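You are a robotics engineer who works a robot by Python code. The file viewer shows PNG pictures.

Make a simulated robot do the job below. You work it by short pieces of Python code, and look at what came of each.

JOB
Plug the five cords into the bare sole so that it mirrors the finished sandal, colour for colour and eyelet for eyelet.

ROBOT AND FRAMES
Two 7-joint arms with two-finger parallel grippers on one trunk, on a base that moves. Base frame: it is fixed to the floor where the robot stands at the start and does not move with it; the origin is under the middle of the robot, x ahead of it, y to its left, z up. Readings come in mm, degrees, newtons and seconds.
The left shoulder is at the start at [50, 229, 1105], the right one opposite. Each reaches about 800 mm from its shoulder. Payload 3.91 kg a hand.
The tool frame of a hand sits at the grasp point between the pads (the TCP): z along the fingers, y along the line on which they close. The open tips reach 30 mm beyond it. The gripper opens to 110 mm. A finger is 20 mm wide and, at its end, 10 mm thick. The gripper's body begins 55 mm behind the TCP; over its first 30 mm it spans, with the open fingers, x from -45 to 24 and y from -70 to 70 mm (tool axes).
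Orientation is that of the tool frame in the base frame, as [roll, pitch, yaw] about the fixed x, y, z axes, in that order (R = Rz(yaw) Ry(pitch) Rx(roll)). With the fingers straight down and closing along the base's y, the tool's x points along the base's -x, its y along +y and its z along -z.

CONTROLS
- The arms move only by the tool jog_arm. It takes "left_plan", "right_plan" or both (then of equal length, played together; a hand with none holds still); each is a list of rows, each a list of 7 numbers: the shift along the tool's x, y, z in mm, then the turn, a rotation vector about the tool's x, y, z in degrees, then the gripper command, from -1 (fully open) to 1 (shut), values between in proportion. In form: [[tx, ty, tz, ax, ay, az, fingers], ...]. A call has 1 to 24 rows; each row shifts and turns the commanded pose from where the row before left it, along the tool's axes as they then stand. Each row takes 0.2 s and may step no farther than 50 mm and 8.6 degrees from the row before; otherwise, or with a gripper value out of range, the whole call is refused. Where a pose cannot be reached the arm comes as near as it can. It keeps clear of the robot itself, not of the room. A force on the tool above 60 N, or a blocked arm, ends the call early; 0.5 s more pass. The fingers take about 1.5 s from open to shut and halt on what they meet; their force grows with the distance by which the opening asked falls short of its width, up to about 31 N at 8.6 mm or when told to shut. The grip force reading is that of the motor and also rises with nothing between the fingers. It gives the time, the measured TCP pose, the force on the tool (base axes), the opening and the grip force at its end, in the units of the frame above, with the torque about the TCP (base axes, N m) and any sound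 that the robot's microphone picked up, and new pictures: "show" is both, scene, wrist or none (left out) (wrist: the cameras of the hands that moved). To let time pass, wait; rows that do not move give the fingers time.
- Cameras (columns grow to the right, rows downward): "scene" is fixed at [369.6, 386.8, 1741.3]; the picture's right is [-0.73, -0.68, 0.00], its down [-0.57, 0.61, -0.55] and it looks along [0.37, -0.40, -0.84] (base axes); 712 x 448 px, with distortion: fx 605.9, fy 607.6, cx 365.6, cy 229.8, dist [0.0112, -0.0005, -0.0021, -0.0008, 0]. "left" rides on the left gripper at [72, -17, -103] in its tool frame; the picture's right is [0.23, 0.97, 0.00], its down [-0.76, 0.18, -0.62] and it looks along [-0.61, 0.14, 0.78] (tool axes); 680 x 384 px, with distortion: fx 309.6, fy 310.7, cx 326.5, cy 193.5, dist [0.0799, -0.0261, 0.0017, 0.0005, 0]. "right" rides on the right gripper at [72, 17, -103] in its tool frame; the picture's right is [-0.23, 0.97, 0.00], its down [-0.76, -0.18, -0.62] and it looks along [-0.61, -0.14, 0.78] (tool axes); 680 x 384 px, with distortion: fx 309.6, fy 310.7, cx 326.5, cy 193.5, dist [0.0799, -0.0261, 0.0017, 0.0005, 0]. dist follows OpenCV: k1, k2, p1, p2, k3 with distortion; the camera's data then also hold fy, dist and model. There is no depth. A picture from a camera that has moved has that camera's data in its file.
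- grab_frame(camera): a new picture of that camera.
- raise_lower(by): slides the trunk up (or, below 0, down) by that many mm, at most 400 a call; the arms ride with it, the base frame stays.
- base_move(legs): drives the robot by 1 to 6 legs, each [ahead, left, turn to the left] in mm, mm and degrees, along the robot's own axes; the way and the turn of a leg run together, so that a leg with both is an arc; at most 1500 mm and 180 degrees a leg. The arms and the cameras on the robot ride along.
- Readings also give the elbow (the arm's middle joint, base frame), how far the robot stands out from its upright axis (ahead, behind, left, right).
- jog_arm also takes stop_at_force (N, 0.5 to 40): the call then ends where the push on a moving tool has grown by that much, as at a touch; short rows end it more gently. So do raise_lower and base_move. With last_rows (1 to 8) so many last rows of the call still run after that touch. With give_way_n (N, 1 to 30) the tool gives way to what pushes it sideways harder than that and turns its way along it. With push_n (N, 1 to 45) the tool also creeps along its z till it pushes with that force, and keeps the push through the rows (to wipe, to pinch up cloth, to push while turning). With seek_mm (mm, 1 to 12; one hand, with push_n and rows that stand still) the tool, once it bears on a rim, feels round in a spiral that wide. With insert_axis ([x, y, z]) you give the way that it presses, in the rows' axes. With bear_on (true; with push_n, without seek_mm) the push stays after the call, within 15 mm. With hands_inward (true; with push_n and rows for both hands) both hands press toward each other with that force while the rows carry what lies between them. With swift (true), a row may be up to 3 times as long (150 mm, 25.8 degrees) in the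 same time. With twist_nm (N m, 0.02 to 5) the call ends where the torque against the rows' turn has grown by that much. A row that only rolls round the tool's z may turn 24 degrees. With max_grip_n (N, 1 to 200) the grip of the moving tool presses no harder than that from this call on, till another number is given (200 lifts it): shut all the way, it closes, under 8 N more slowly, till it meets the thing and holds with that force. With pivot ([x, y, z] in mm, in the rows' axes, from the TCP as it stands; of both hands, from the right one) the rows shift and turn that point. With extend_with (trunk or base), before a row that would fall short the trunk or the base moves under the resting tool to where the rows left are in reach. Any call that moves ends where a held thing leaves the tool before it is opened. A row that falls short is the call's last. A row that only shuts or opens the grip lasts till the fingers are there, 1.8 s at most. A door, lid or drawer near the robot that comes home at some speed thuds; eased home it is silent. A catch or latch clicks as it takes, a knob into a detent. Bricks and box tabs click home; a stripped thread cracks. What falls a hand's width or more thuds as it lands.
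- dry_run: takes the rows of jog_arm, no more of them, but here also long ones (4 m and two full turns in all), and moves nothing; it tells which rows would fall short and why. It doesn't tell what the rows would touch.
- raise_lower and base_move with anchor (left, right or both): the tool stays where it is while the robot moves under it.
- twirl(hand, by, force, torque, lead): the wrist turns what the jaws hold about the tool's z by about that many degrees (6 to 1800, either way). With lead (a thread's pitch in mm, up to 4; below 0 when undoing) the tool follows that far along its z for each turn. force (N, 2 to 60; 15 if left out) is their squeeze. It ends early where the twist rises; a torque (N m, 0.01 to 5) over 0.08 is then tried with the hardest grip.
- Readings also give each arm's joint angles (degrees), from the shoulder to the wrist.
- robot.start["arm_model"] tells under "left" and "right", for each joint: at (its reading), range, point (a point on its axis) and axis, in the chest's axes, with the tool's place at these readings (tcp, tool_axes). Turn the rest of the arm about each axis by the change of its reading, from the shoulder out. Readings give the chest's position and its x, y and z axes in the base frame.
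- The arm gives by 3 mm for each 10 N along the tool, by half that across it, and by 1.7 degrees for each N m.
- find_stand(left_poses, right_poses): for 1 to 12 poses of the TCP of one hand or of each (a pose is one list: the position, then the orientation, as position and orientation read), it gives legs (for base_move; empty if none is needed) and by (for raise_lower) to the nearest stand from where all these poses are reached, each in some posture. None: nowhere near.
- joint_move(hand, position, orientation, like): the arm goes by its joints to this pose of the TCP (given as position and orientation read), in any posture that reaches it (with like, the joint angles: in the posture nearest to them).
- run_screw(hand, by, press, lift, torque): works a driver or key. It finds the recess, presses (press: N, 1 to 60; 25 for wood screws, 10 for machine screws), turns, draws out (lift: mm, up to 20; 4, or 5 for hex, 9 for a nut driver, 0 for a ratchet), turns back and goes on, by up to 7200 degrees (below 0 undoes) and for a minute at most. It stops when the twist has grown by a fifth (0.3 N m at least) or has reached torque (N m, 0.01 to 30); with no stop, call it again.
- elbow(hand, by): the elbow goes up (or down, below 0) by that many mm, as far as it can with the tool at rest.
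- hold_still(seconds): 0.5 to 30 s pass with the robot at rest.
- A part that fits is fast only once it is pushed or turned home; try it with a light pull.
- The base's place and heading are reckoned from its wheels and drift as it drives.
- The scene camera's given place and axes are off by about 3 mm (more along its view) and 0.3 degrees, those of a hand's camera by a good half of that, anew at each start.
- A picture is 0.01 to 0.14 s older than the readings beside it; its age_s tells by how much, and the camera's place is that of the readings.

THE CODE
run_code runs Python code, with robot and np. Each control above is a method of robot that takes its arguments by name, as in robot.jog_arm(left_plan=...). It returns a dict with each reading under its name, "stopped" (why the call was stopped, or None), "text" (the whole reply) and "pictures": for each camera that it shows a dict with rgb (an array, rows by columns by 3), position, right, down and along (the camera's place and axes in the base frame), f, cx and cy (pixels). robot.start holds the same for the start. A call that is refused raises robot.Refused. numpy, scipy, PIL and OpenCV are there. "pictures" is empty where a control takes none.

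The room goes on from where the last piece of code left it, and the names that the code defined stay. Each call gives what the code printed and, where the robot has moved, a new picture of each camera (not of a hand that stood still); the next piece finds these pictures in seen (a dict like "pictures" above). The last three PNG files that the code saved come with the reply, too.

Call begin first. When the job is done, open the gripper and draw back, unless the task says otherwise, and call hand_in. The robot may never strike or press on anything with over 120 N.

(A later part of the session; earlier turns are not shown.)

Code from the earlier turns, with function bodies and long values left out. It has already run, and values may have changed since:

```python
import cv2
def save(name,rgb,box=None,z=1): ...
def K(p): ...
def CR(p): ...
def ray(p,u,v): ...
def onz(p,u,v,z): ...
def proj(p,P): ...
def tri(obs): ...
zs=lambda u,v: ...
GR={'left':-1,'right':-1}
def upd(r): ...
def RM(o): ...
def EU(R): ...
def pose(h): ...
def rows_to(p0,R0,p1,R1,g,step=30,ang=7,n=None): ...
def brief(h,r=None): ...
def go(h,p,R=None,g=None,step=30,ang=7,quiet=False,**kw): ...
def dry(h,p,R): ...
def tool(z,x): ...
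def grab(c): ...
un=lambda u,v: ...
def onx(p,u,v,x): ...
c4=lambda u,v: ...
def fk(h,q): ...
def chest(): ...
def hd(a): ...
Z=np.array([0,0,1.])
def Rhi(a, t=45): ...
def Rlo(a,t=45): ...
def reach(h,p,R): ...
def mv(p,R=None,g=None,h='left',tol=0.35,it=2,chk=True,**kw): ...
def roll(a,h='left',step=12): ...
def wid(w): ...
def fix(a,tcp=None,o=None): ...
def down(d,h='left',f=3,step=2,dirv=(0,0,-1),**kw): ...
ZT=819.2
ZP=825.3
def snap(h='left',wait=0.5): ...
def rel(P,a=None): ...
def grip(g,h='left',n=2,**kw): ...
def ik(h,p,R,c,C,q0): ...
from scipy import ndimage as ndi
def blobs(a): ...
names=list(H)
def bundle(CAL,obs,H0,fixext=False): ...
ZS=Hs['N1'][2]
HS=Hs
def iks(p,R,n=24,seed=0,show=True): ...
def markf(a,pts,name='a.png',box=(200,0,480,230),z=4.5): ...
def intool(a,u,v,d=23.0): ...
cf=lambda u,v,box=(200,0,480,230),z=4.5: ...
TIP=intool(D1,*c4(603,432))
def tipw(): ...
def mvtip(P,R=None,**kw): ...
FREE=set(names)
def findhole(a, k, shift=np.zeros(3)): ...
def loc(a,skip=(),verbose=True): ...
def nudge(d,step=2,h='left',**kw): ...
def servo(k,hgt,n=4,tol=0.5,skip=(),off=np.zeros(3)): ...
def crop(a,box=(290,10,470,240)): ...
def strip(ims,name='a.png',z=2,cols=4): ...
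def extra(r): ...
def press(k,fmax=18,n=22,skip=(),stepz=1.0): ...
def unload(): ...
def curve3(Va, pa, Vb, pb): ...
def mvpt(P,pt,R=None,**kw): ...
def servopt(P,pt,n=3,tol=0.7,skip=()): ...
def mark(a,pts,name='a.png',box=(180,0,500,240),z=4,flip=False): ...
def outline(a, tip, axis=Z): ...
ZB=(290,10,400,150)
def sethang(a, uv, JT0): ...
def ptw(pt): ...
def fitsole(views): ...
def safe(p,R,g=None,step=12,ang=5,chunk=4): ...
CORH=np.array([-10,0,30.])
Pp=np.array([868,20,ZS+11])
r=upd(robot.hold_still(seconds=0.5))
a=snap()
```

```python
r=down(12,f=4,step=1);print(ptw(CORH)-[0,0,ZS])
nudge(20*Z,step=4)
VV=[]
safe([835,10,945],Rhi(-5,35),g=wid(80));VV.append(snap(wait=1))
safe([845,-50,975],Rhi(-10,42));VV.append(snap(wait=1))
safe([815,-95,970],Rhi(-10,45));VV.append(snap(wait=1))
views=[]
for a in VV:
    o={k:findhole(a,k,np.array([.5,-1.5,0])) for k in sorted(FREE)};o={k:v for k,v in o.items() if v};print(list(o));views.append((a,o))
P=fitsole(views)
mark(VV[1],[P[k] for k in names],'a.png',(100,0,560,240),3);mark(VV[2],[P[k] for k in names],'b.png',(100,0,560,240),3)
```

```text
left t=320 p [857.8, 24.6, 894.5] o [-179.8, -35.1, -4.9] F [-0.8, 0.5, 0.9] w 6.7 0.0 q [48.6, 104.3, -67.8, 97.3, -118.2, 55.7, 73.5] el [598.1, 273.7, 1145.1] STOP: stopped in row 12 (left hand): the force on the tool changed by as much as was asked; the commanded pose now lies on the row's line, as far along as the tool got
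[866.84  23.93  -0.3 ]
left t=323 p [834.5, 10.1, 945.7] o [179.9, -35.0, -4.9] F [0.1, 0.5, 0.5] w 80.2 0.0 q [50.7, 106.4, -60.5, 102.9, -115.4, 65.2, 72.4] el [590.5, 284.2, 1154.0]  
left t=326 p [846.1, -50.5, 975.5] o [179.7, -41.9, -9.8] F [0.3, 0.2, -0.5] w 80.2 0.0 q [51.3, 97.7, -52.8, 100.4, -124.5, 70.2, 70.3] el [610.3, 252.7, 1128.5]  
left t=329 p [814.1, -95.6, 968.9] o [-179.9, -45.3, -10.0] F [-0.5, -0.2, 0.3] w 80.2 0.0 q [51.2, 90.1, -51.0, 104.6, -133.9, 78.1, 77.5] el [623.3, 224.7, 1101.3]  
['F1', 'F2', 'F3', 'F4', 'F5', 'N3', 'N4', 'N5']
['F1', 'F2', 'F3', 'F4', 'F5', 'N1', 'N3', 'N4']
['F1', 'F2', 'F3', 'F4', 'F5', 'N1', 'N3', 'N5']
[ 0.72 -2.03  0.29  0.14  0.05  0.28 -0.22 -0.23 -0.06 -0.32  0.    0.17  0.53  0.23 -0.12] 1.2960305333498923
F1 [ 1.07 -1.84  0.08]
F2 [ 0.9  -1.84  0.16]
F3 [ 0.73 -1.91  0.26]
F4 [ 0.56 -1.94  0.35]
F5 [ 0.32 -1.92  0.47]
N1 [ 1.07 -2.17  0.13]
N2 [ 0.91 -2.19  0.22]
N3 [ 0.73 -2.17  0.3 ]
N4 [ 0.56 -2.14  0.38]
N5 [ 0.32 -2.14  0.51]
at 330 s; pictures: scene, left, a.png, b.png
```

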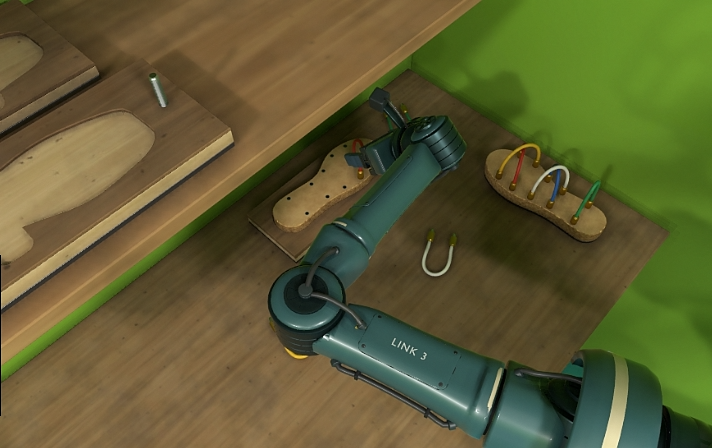

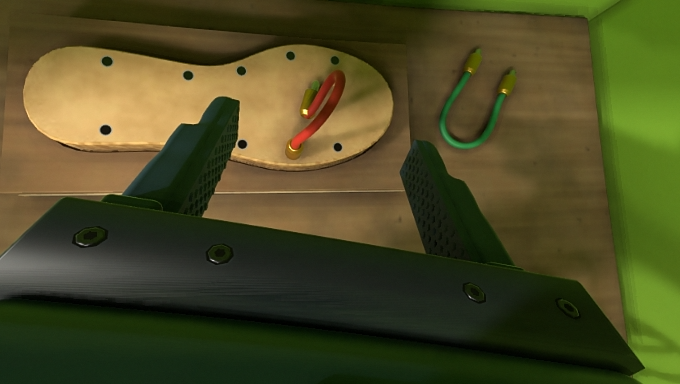

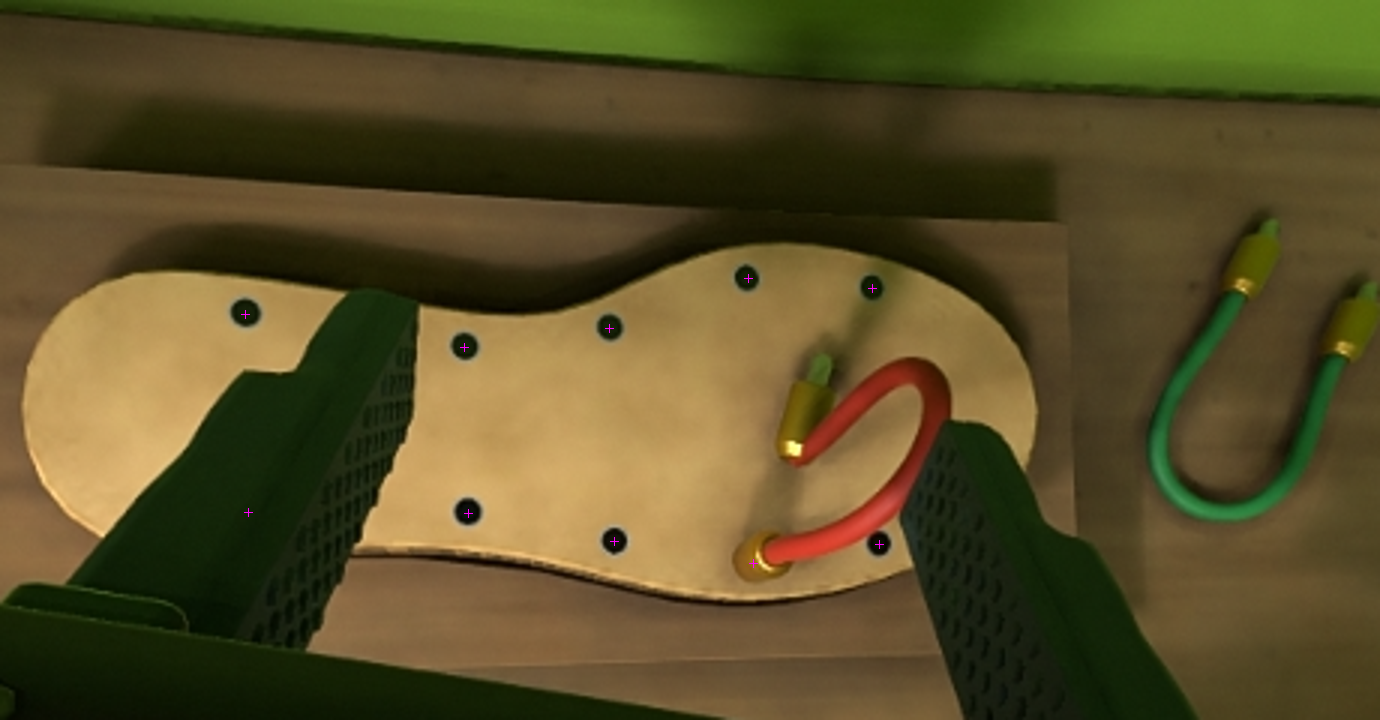

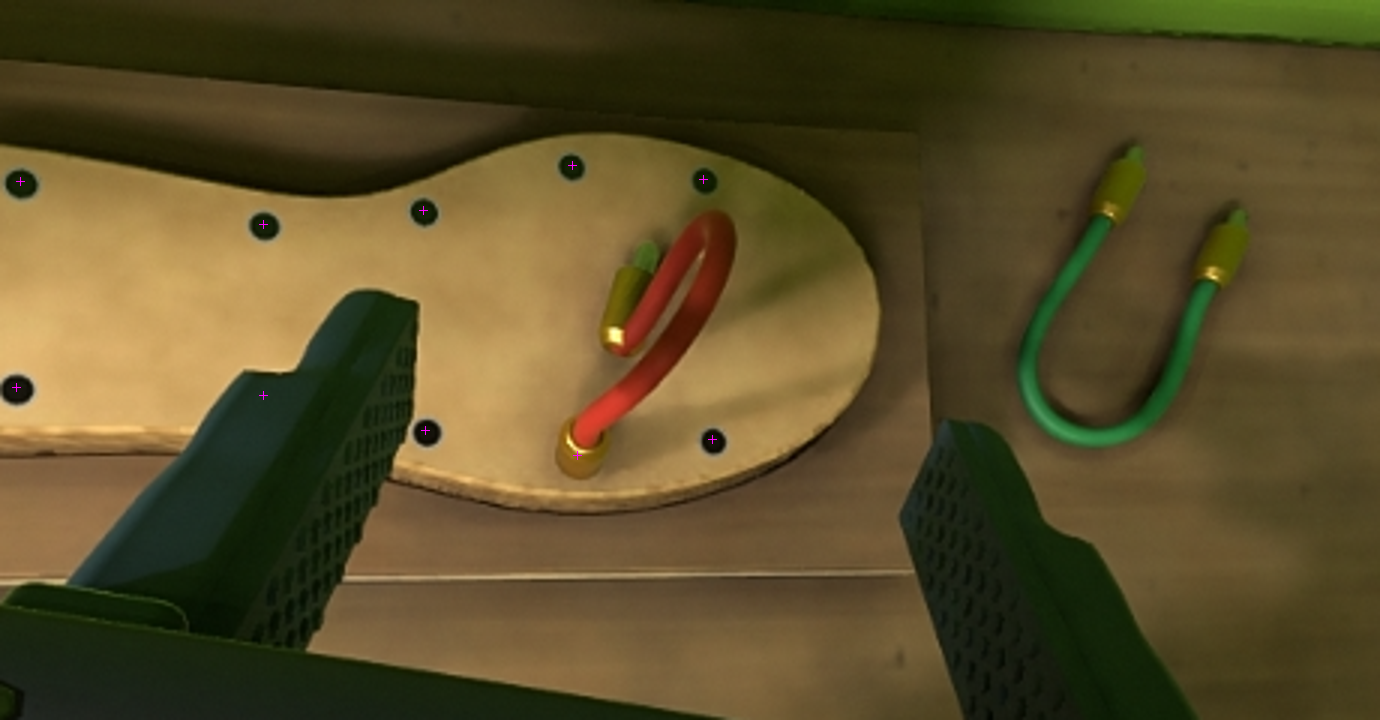

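```python
HS={k:np.array([P[k][0],P[k][1],ZS]) for k in names}
a=loc(VV[2]);print('wall',onz(a,400,4,ZT),onz(a,590,20,ZT))
print('green',[onz(a,100+u/3,v/3,ZP) for u,v in [(1136,142),(1103,222),(1240,205),(1209,286)]])
safe([850,-10,975],Rlo(-85,20),g=wid(70))
Bp=np.array([875,-95,ZS])
safe(Bp-60*hd(-80)+62*Z,Rlo(-80,35))
V2=loc(snap(wait=1));markf(V2,[HS[k] for k in names],'b.png')
safe(Bp-60*hd(-108)+62*Z,Rlo(-105,35))
V1=loc(snap(wait=1));markf(V1,[HS[k] for k in names],'a.png')
```

```text
loc ['F1', 'F2', 'F3', 'F4', 'F5', 'N1', 'N3', 'N5'] d [ 0.59  0.33 -0.5  -0.04  0.   -0.01] res 2.1
wall [1006.86 -194.35  819.2 ] [1007.22 -401.65  819.2 ]
green [array([ 965.54, -270.62,  825.3 ]), array([ 938.31, -258.18,  825.3 ]), array([ 946.52, -306.15,  825.3 ]), array([ 918.88, -293.81,  825.3 ])]
left t=337 p [849.1, -8.7, 974.8] o [179.9, 19.8, 94.5] F [0.7, 0.4, 0.2] w 70.2 0.2 q [52.4, 95.9, -47.8, 69.8, -75.0, 80.7, 137.8] el [614.5, 245.0, 1121.3]  
left t=339 p [865.8, -35.6, 925.7] o [179.9, 35.1, 100.0] F [0.2, -0.2, 0.0] w 70.2 0.0 q [50.0, 97.7, -61.3, 70.2, -55.6, 55.4, 131.4] el [613.2, 250.6, 1127.7]  
loc ['F1', 'F2', 'F3', 'F4', 'N1', 'N3'] d [-0.12 -2.64  0.69  0.02 -0.01 -0.05] res 25.2
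left t=342 p [893.4, -40.6, 926.7] o [-179.7, 35.4, 75.2] F [-0.3, 0.7, -0.4] w 70.2 0.1 q [64.8, 76.7, -52.3, 32.4, -68.9, 88.0, 96.9] el [638.1, 158.8, 1072.9]  
loc ['F1', 'F2', 'F3', 'N1', 'N3'] d [-0.82 -1.03  0.57 -0.04 -0.02  0.12] res 1.4
at 343 s; pictures: scene, left, b.png, a.png
```

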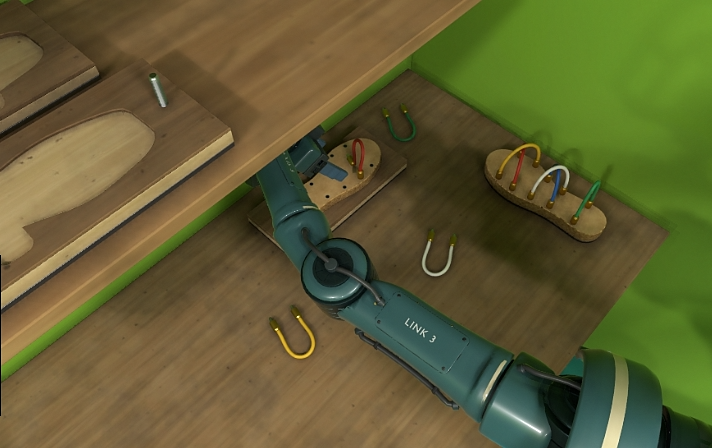

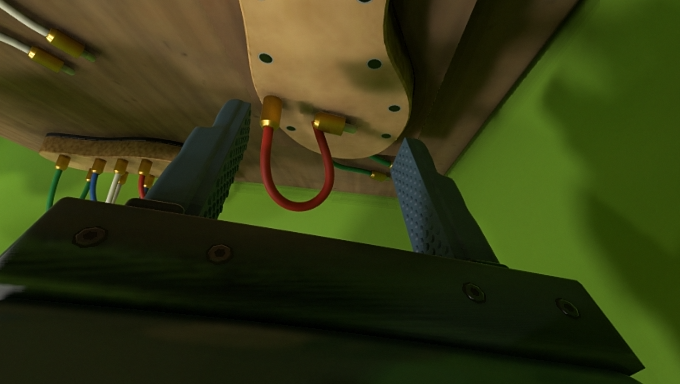

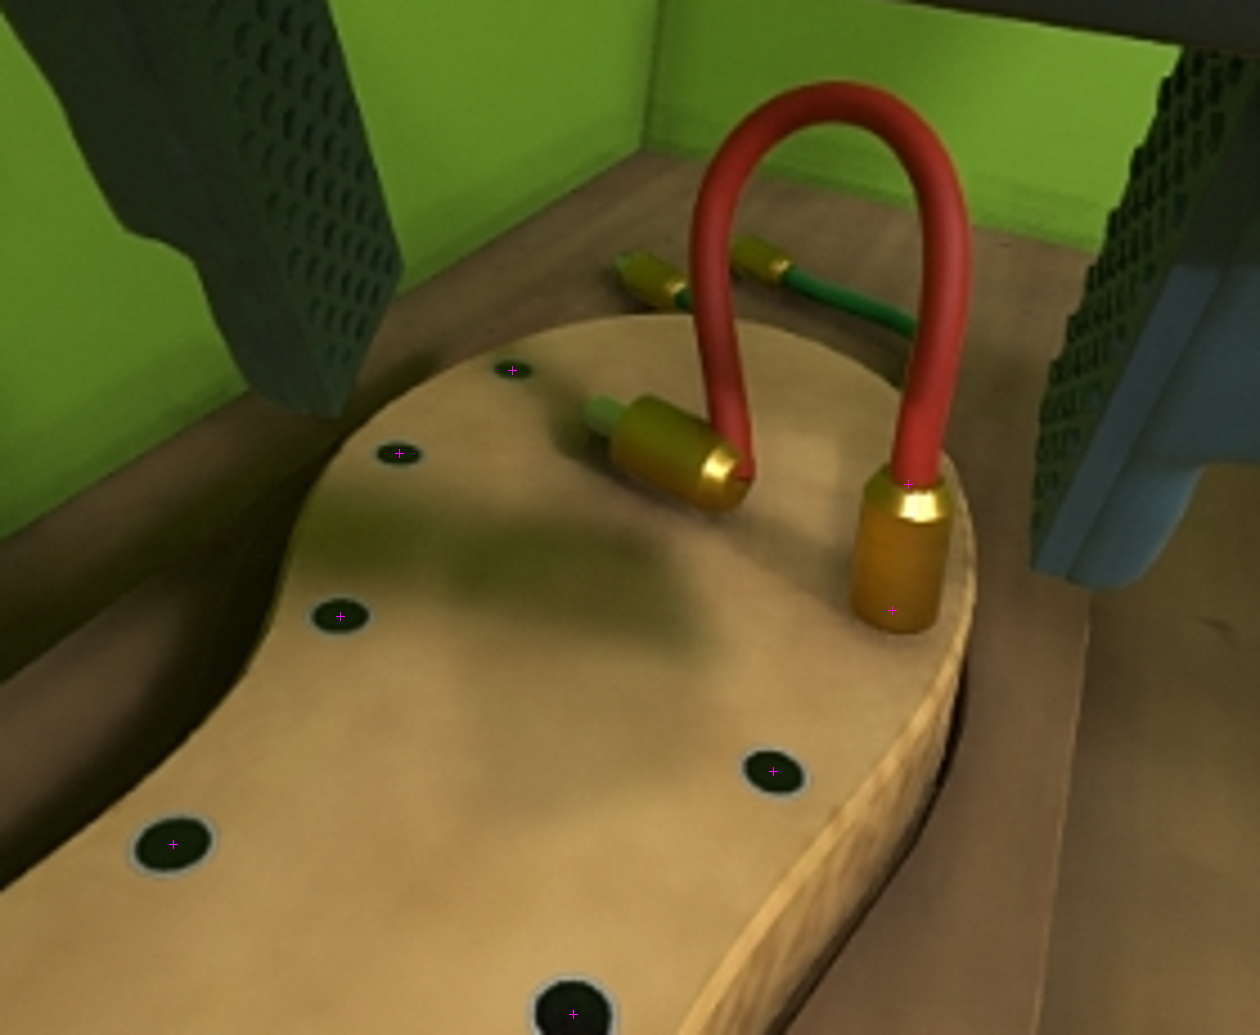

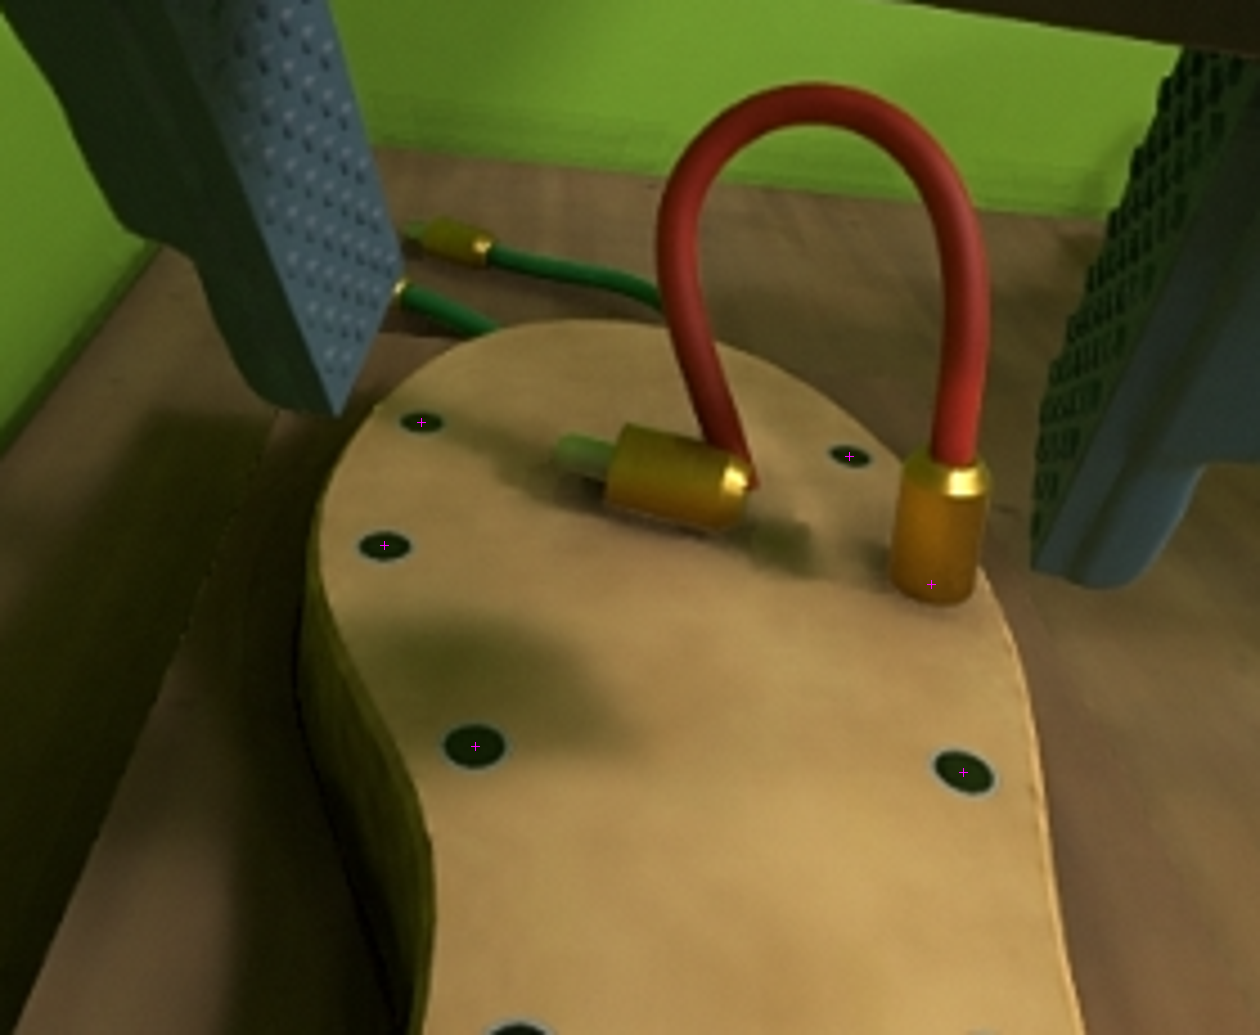

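```python
def cmask(a,col):
    x=cv2.resize(a['rgb'],None,fx=3,fy=3,interpolation=cv2.INTER_CUBIC).astype(float);r,g,b=x[...,0],x[...,1],x[...,2]
    if col=='red': m=(r>1.9*g)&(r>35)&(b>0.45*g)
    if col=='yellow': m=(b<0.3*g)&(r>1.05*g)&(r<1.5*g)&(r>60)
    if col=='blue': m=(b>1.35*g)&(b>2.2*r)&(b>40)
    if col=='white': m=(b>0.62*r)&(r>0.85*g)&(r>70)
    if col=='green': m=(g>2.2*r)&(b>0.25*g)&(b<0.75*g)&(g>30)
    return ndi.distance_transform_edt(m)-ndi.distance_transform_edt(~m)
def trace(views,col,xy0,hs,rad=4):
    D=[cmask(a,col) for a in views];out=[];c=np.array(xy0,float)
    for h_ in hs:
        g=np.mgrid[-rad:rad+.01:.25,-rad:rad+.01:.25].reshape(2,-1).T;Pt=np.c_[c+g,np.full(len(g),ZS+h_)]
        sc=[ndi.map_coordinates(d,(proj(a,Pt)[:,::-1]*3+1).T,order=1,mode='nearest') for a,d in zip(views,D)]
        j=np.sum(sc,0).argmax();c=Pt[j,:2];out.append(Pt[j]);print(h_,c,np.array(sc)[:,j])
    return np.array(out)
X,e=tri([(V1,*cf(745,487)),(V2,*cf(738,482))]);print(X-[0,0,ZS],e)
X2,e=tri([(V1,*cf(572,454)),(V2,*cf(600,413))]);print(X2-[0,0,ZS],e)
VL=[loc(a,verbose=False) for a in VV[1:]]
CV=trace([V1,V2]+VL,'red',X[:2]+[2,-2],[12,15,18,21,24,28,32,36,40])
```

```text
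[874.07 -98.3    5.74] [0.45, 0.45]
[ 898.66 -104.47    5.75] [0.11, 0.11]
12 [ 879.82 -103.55] [-3.85  2.4   8.89  7.17]
15 [ 878.82 -102.55] [-1.82  7.95  8.49  9.49]
18 [ 879.57 -102.8 ] [4.05 5.92 8.98 8.54]
21 [ 881.07 -104.05] [5.   5.39 8.81 9.34]
24 [ 882.32 -105.05] [6.28 6.13 7.93 9.63]
28 [ 883.82 -106.3 ] [7.58 8.49 8.68 9.01]
32 [ 885.07 -107.3 ] [6.92 8.15 7.9  9.96]
36 [ 885.57 -107.55] [5.77 8.05 7.51 6.35]
40 [ 886.32 -109.3 ] [ 7.26  8.78  6.86 -0.36]
at 343 s; pictures: none, as the robot has not moved
```

```python
J0=np.array([874.5,-98.5,ZS+5.8]);AH=-100;JG=np.array([4.5,-5,36.8]);Rg=Rlo(AH,28)
safe(J0-30*hd(AH)+10*Z-Rg@JG,Rg,g=wid(21),step=6)
b=servopt(J0-12*hd(AH)+4*Z,JG,n=1,skip=['N1'])
b=servopt(J0,JG,n=3,skip=['N1'],tol=0.6);markf(b,[J0]+list(CV),'a.png')
```

```text
left t=344 p [886.4, -56.5, 913.5] o [179.7, 28.0, 80.0] F [0.0, -0.5, 1.0] w 20.6 0.0 q [62.3, 79.1, -54.9, 44.1, -73.1, 81.4, 110.0] el [635.0, 170.9, 1074.7]  
err [ -2.32 -17.36  -6.29] F [0.0, -0.4, -0.5]
err [-0.82 -0.29  0.05] F [-0.6, 0.1, -0.2]
err [ -2.96 -12.33  -3.91] F [0.2, -0.2, 0.3]
err [ 0.64  0.21 -0.24] F [0.3, -0.4, 0.0]
err [-0.67  0.38 -0.26] F [-0.3, 0.0, 0.0]
err [-0.07 -0.7   0.73] F [0.5, 0.6, 0.1]
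at 352 s; pictures: scene, left, a.png
```

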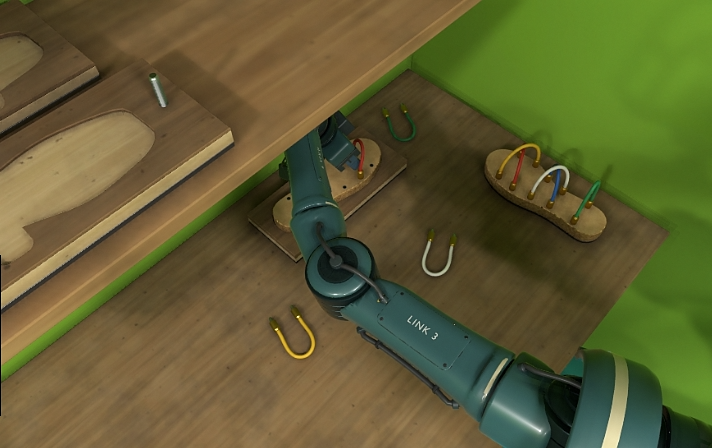

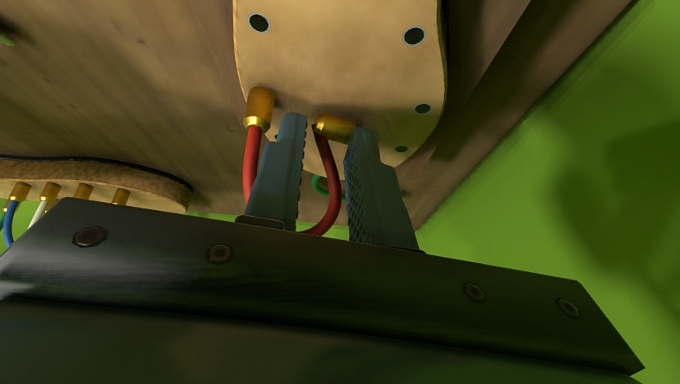

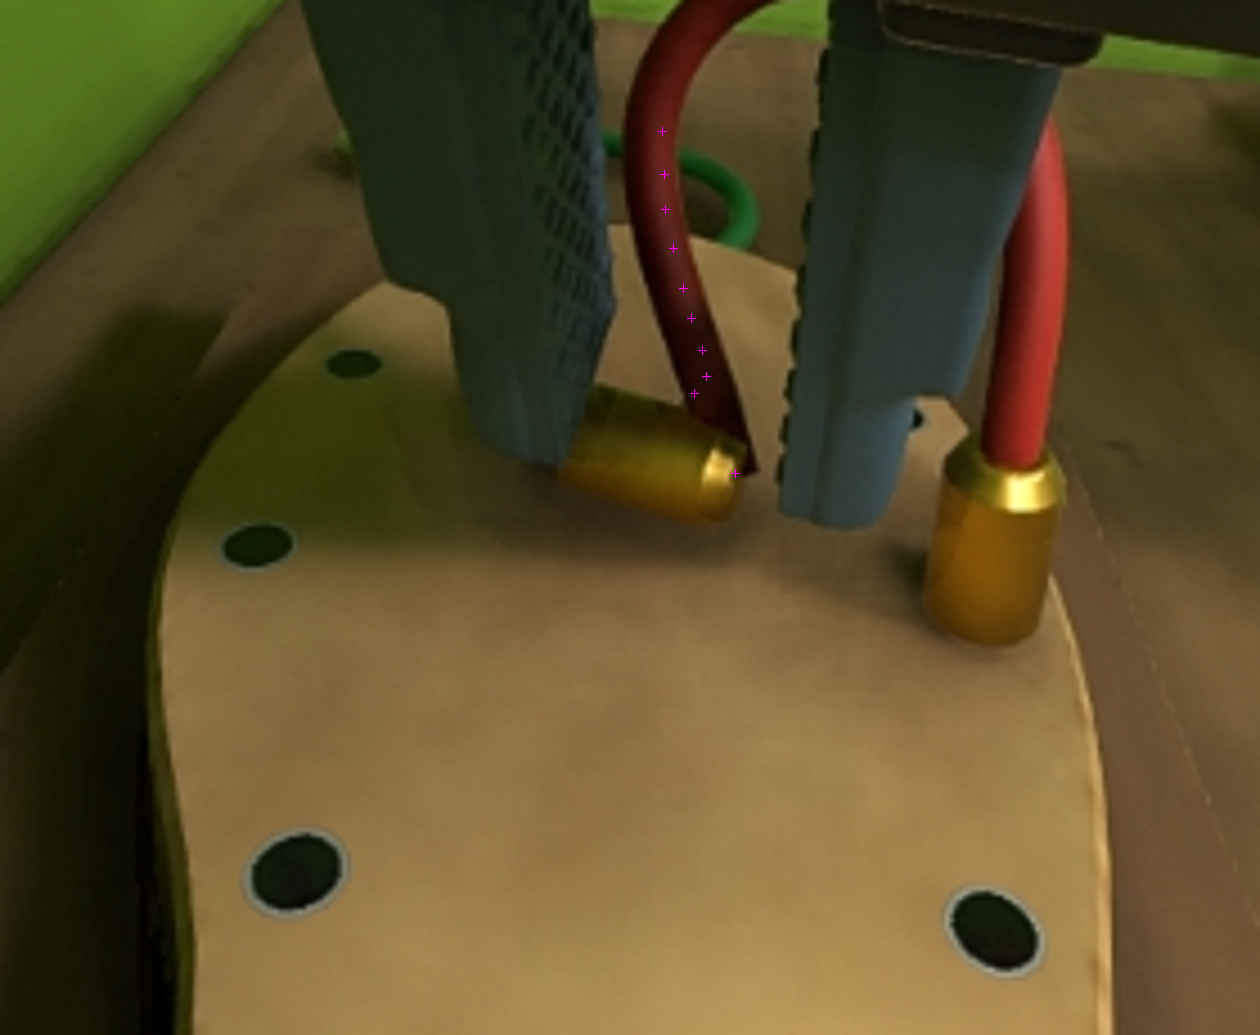

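```python
ims=[]
for w in (13,8,3): grip(wid(w),n=3)
ims.append(crop(snap()))
grip(1,n=2);ims.append(crop(snap()))
JT=np.array([4.5,0,36.8])
mvpt([886,-102,ZS+20],JT,Rlo(-97,34),it=0,step=2,ang=2);ims.append(crop(snap()))
mvpt([895,-106,ZS+32],JT,Rlo(-90,42),it=0,step=2,ang=2)
W1=loc(snap(wait=1.5),skip=['N1']);ims.append(crop(W1))
strip(ims,cols=4,z=2);markf(W1,outline(W1,W1['tcp']+W1['R']@JT-26.6*Z),'b.png',ZB,7)
```

```text
left t=353 p [882.3, -83.7, 903.4] o [179.7, 28.0, 80.0] F [-1.2, -0.5, -1.0] w 12.7 0.0 q [63.1, 75.5, -55.1, 43.1, -75.1, 79.9, 111.8] el [637.1, 154.1, 1071.4]  
left t=354 p [882.3, -83.6, 903.4] o [179.7, 28.0, 80.0] F [0.2, -1.0, -0.6] w 7.4 0.1 q [63.1, 75.5, -55.1, 43.1, -75.1, 79.9, 111.8] el [637.1, 154.1, 1071.4]  
left t=355 p [882.3, -83.7, 903.4] o [179.7, 28.0, 80.0] F [-0.6, 0.9, 0.1] w 5.0 7.3 q [63.1, 75.5, -55.1, 43.1, -75.1, 79.9, 111.8] el [637.1, 154.1, 1071.4]  
left t=356 p [882.3, -83.7, 903.4] o [179.7, 28.0, 80.0] F [0.6, -0.6, 0.6] w 4.0 31.2 q [63.1, 75.5, -55.1, 43.1, -75.1, 79.9, 111.8] el [637.1, 154.1, 1071.4]  
left t=359 p [888.7, -87.6, 918.1] o [-179.8, 33.9, 82.9] F [0.4, 0.8, -0.3] w 4.0 30.8 q [62.1, 76.3, -52.9, 42.0, -70.3, 78.4, 111.6] el [635.7, 156.1, 1069.3]  
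left t=361 p [893.0, -82.5, 927.0] o [179.9, 42.2, 90.1] F [-0.1, 0.1, -0.3] w 4.0 30.8 q [52.9, 82.7, -51.5, 49.1, -56.9, 67.0, 114.8] el [631.7, 191.8, 1073.8]  
loc ['F1', 'F2'] d [ 0.35 -2.03  0.49  0.01 -0.01  0.01] res 0.4
at 363 s; pictures: scene, left, a.png, b.png
```

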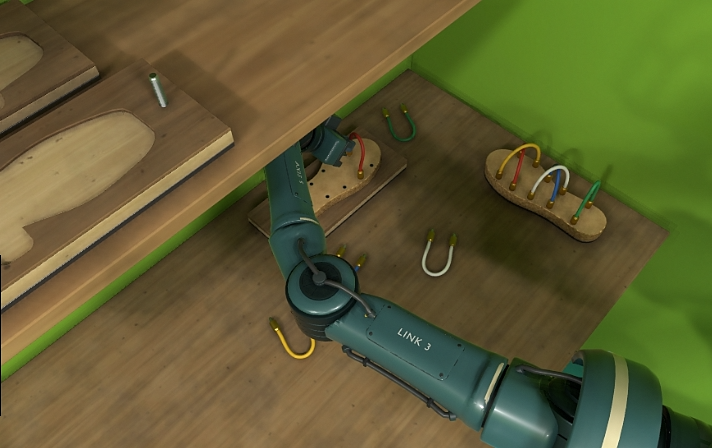

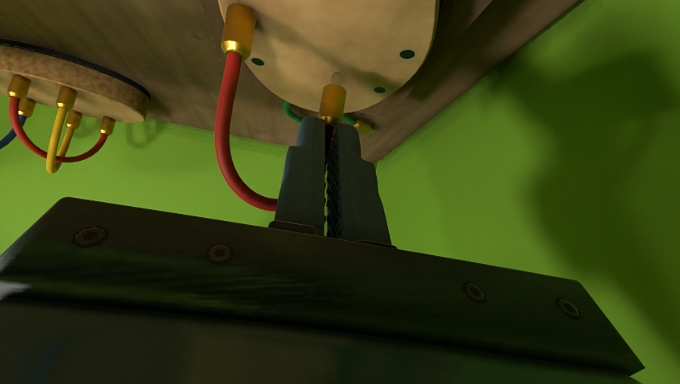

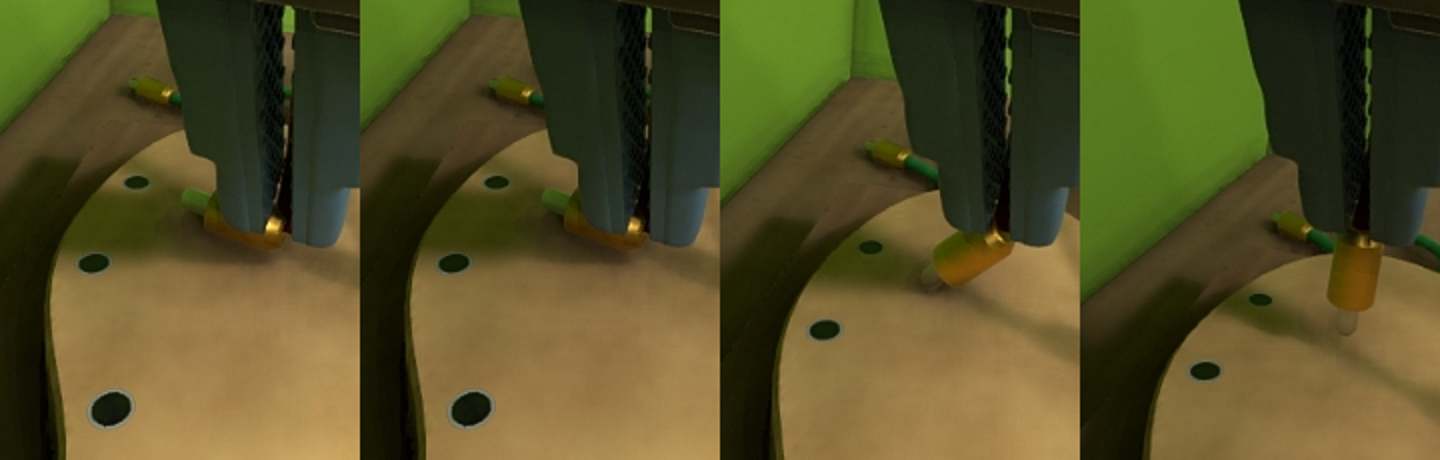

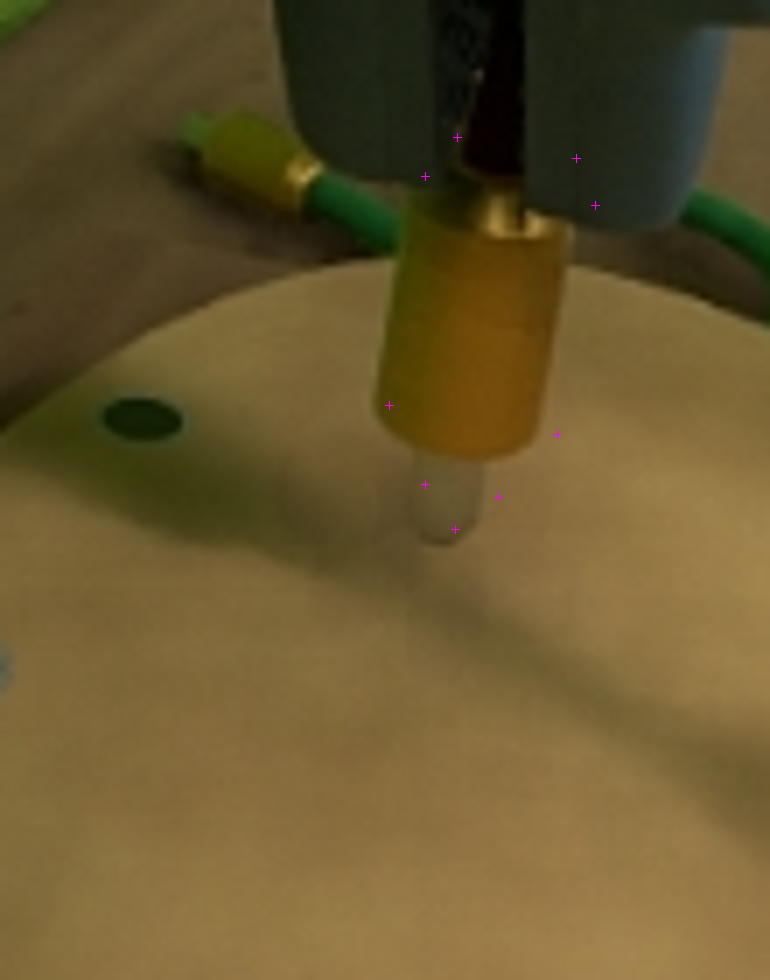

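```python
JT=sethang(W1,cf(445,510,ZB,7),JT);print(JT)
ims=[];j0=ptw(JT);j1=HS['F1']+(26.6+3)*Z+[0,2,0]
for i,f_ in enumerate((0.4,0.65,0.85,1.0)):
    mvpt(j0+(j1-j0)*f_,JT,Rlo(-90+8*f_,42),it=0,step=1.5,ang=1.5)
    a=snap(wait=1);b=loc(a);ims.append(crop(a,(200,0,440,230)))
    if b is a or np.linalg.norm(b['tcp']-a['tcp']-[0,-1.5,0.5])>2.5: print('sole?');break
strip(ims,cols=2,z=2.5);markf(b,outline(b,b['tcp']+b['R']@JT-26.6*Z)+[HS['F1']],'b.png',ZB,7)
print(b['tcp']+b['R']@JT-26.6*Z-HS['F1'])
```

```text
[ 5.4   0.93 37.8 ]
left t=365 p [904.7, -89.5, 926.8] o [-179.9, 42.1, 93.2] F [-0.9, 0.8, -0.3] w 4.0 31.3 q [55.1, 80.6, -51.2, 46.7, -60.3, 66.5, 117.6] el [635.6, 181.1, 1076.6]  
loc ['F1', 'F2', 'N1'] d [-1.61 -1.69  0.36  0.01 -0.03 -0.08] res 1.2
left t=367 p [908.3, -93.5, 926.4] o [-179.9, 42.0, 95.3] F [-1.1, -0.3, -0.1] w 4.0 30.7 q [55.7, 79.9, -51.4, 46.1, -61.7, 65.4, 119.6] el [636.2, 176.1, 1072.0]  
loc ['F1', 'F2', 'N1'] d [-0.47 -1.14 -0.69  0.04 -0.03 -0.05] res 0.7
left t=369 p [913.6, -94.8, 925.2] o [-180.0, 41.9, 96.6] F [0.2, 0.1, -0.1] w 4.0 31.0 q [56.5, 79.1, -51.4, 45.2, -63.1, 65.1, 120.7] el [634.7, 172.8, 1067.6]  
loc ['F1', 'F2', 'N1'] d [-1.35 -1.78  0.49  0.02  0.   -0.04] res 0.6
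left t=371 p [917.3, -98.5, 927.1] o [180.0, 41.9, 98.2] F [-0.7, 0.1, -0.8] w 4.0 31.3 q [57.5, 78.5, -51.5, 44.4, -64.6, 64.6, 122.3] el [634.7, 171.3, 1070.7]  
loc ['F1', 'F2', 'N1'] d [-0.61 -0.15 -0.48  0.07 -0.04 -0.04] res 1.0
[-0.84  0.83  3.35]
at 373 s; pictures: scene, left, a.png, b.png
```

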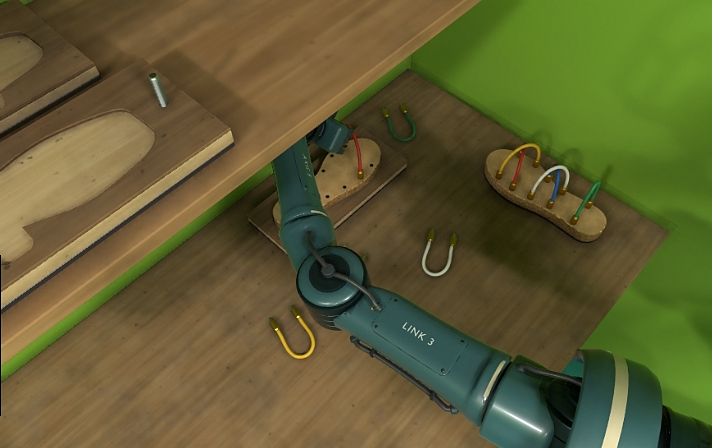

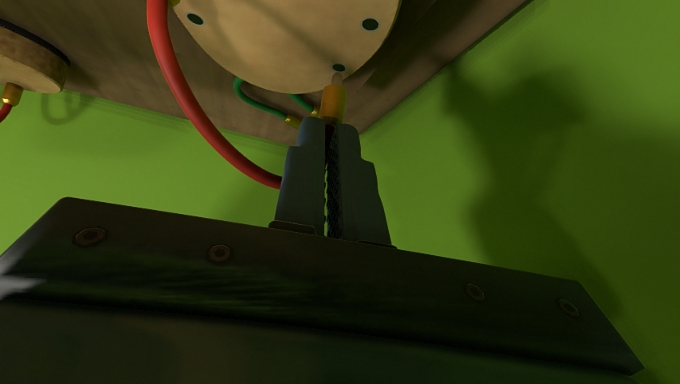

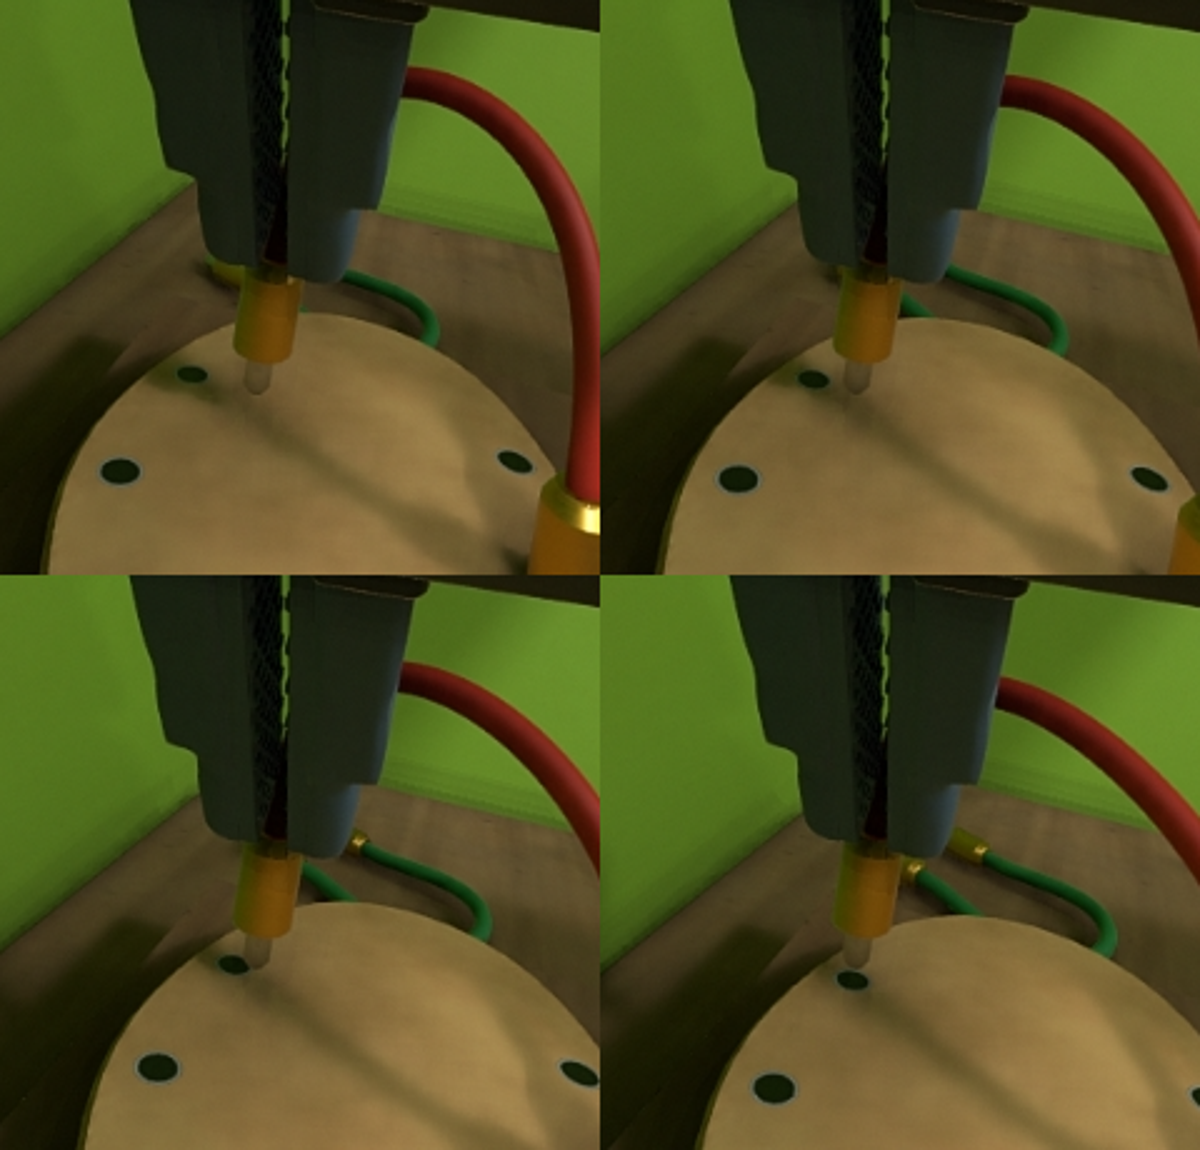

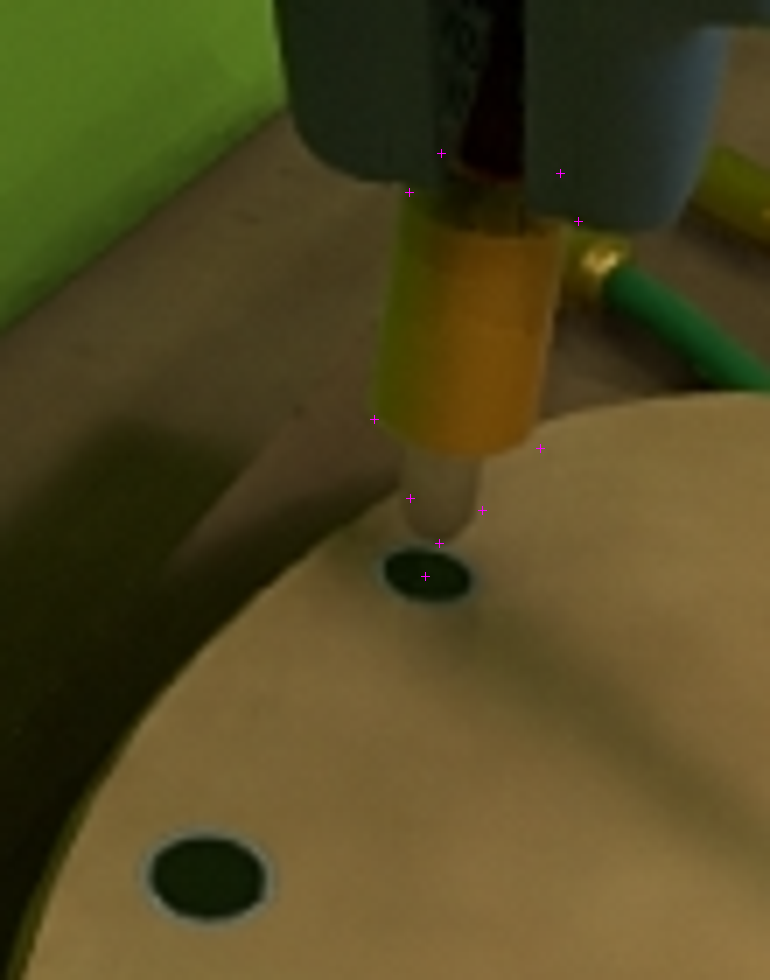

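```python
def press2(k,fmax,n=22,skip=(),stepz=1.0,ims=None,hang=True,first=(0,0,0)):
    ims=[] if ims is None else ims;snapd=False
    for i in range(n):
        r0=nudge(np.array([0,0,-stepz])+(np.array(first) if i==0 else 0),step=0.5);r=upd(robot.hold_still(seconds=0.5))
        b=loc(snap(wait=0),skip=[k,*skip],verbose=False)
        e=(b['tcp']+b['R']@JT-26.6*Z if hang else b['tcp']+b['R']@TIP)-HS[k]
        ex=extra(r0)+extra(r);print(i,e,r['left_force'],r['left_width'],ex);ims.append(crop(b,(300,50,380,150) if hang else (300,80,380,180)))
        if any('snap' in x for x in ex): snapd=True;break
        if np.linalg.norm(r['left_force'])>fmax or e[2]<-11.5: break
    return b,ims,snapd
b,ims,sn=press2('F1',3,n=9,first=(0.6,-0.6,0));strip(ims,'a.png',z=3.5,cols=5)
```

```text
0 [-0.08  0.52  2.45] [-0.9, 0.1, -0.5] 4.0 []
1 [-0.05  0.56  1.31] [-0.6, 0.5, -0.5] 4.0 []
2 [ 0.55 -0.35  0.3 ] [-0.5, 0.3, -0.4] 4.0 []
3 [ 0.49 -0.13 -0.71] [-0.9, 0.2, 0.2] 4.0 []
4 [ 0.47 -0.02 -1.8 ] [-0.4, 0.6, -0.5] 4.0 []
5 [ 0.39 -0.05 -2.62] [0.0, 0.6, -0.1] 4.0 []
6 [ 0.36  0.08 -3.77] [-1.0, 0.2, 0.7] 4.0 []
7 [ 0.27  0.05 -4.69] [-0.4, 0.2, -0.8] 4.0 []
8 [ 0.27  0.06 -4.67] [-0.3, 0.4, 1.0] 4.0 []
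at 385 s; pictures: scene, left, a.png
```

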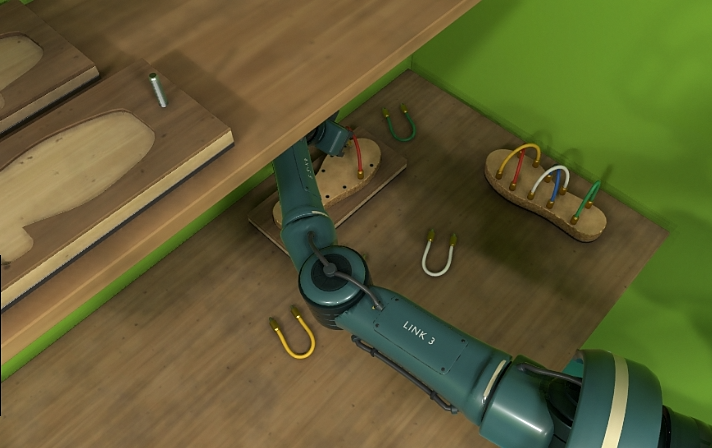

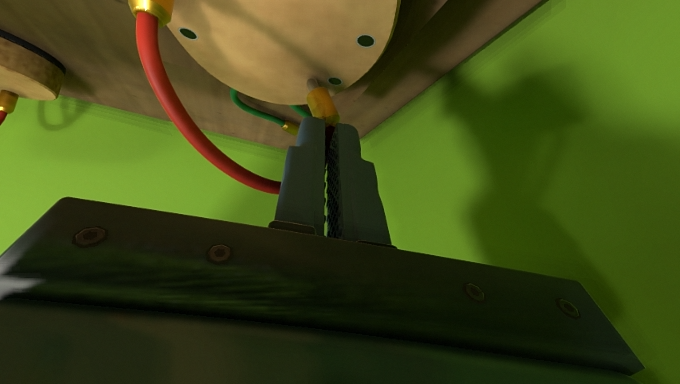

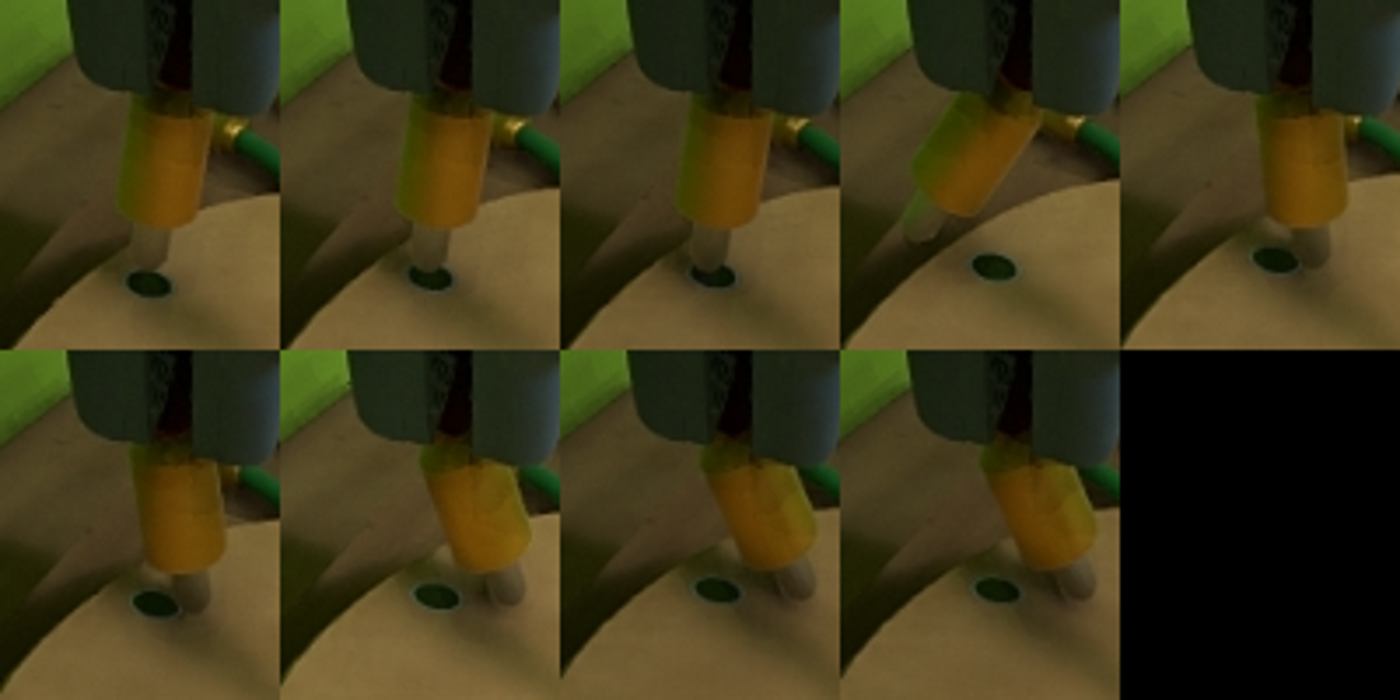

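```python
nudge([0,0,7.5],step=1)
ims=[]
for i in range(10):
    a=snap(wait=0.5);ims.append(crop(a,(300,50,380,150)))
b=loc(a);print(b['tcp']+b['R']@JT-26.6*Z-HS['F1'])
strip(ims,'a.png',z=3.5,cols=5)
```

```text
loc ['F1', 'F2', 'N1'] d [-1.45 -2.7   0.19  0.04 -0.02 -0.07] res 1.0
[0.09 0.16 1.63]
at 393 s; pictures: scene, left, a.png
```

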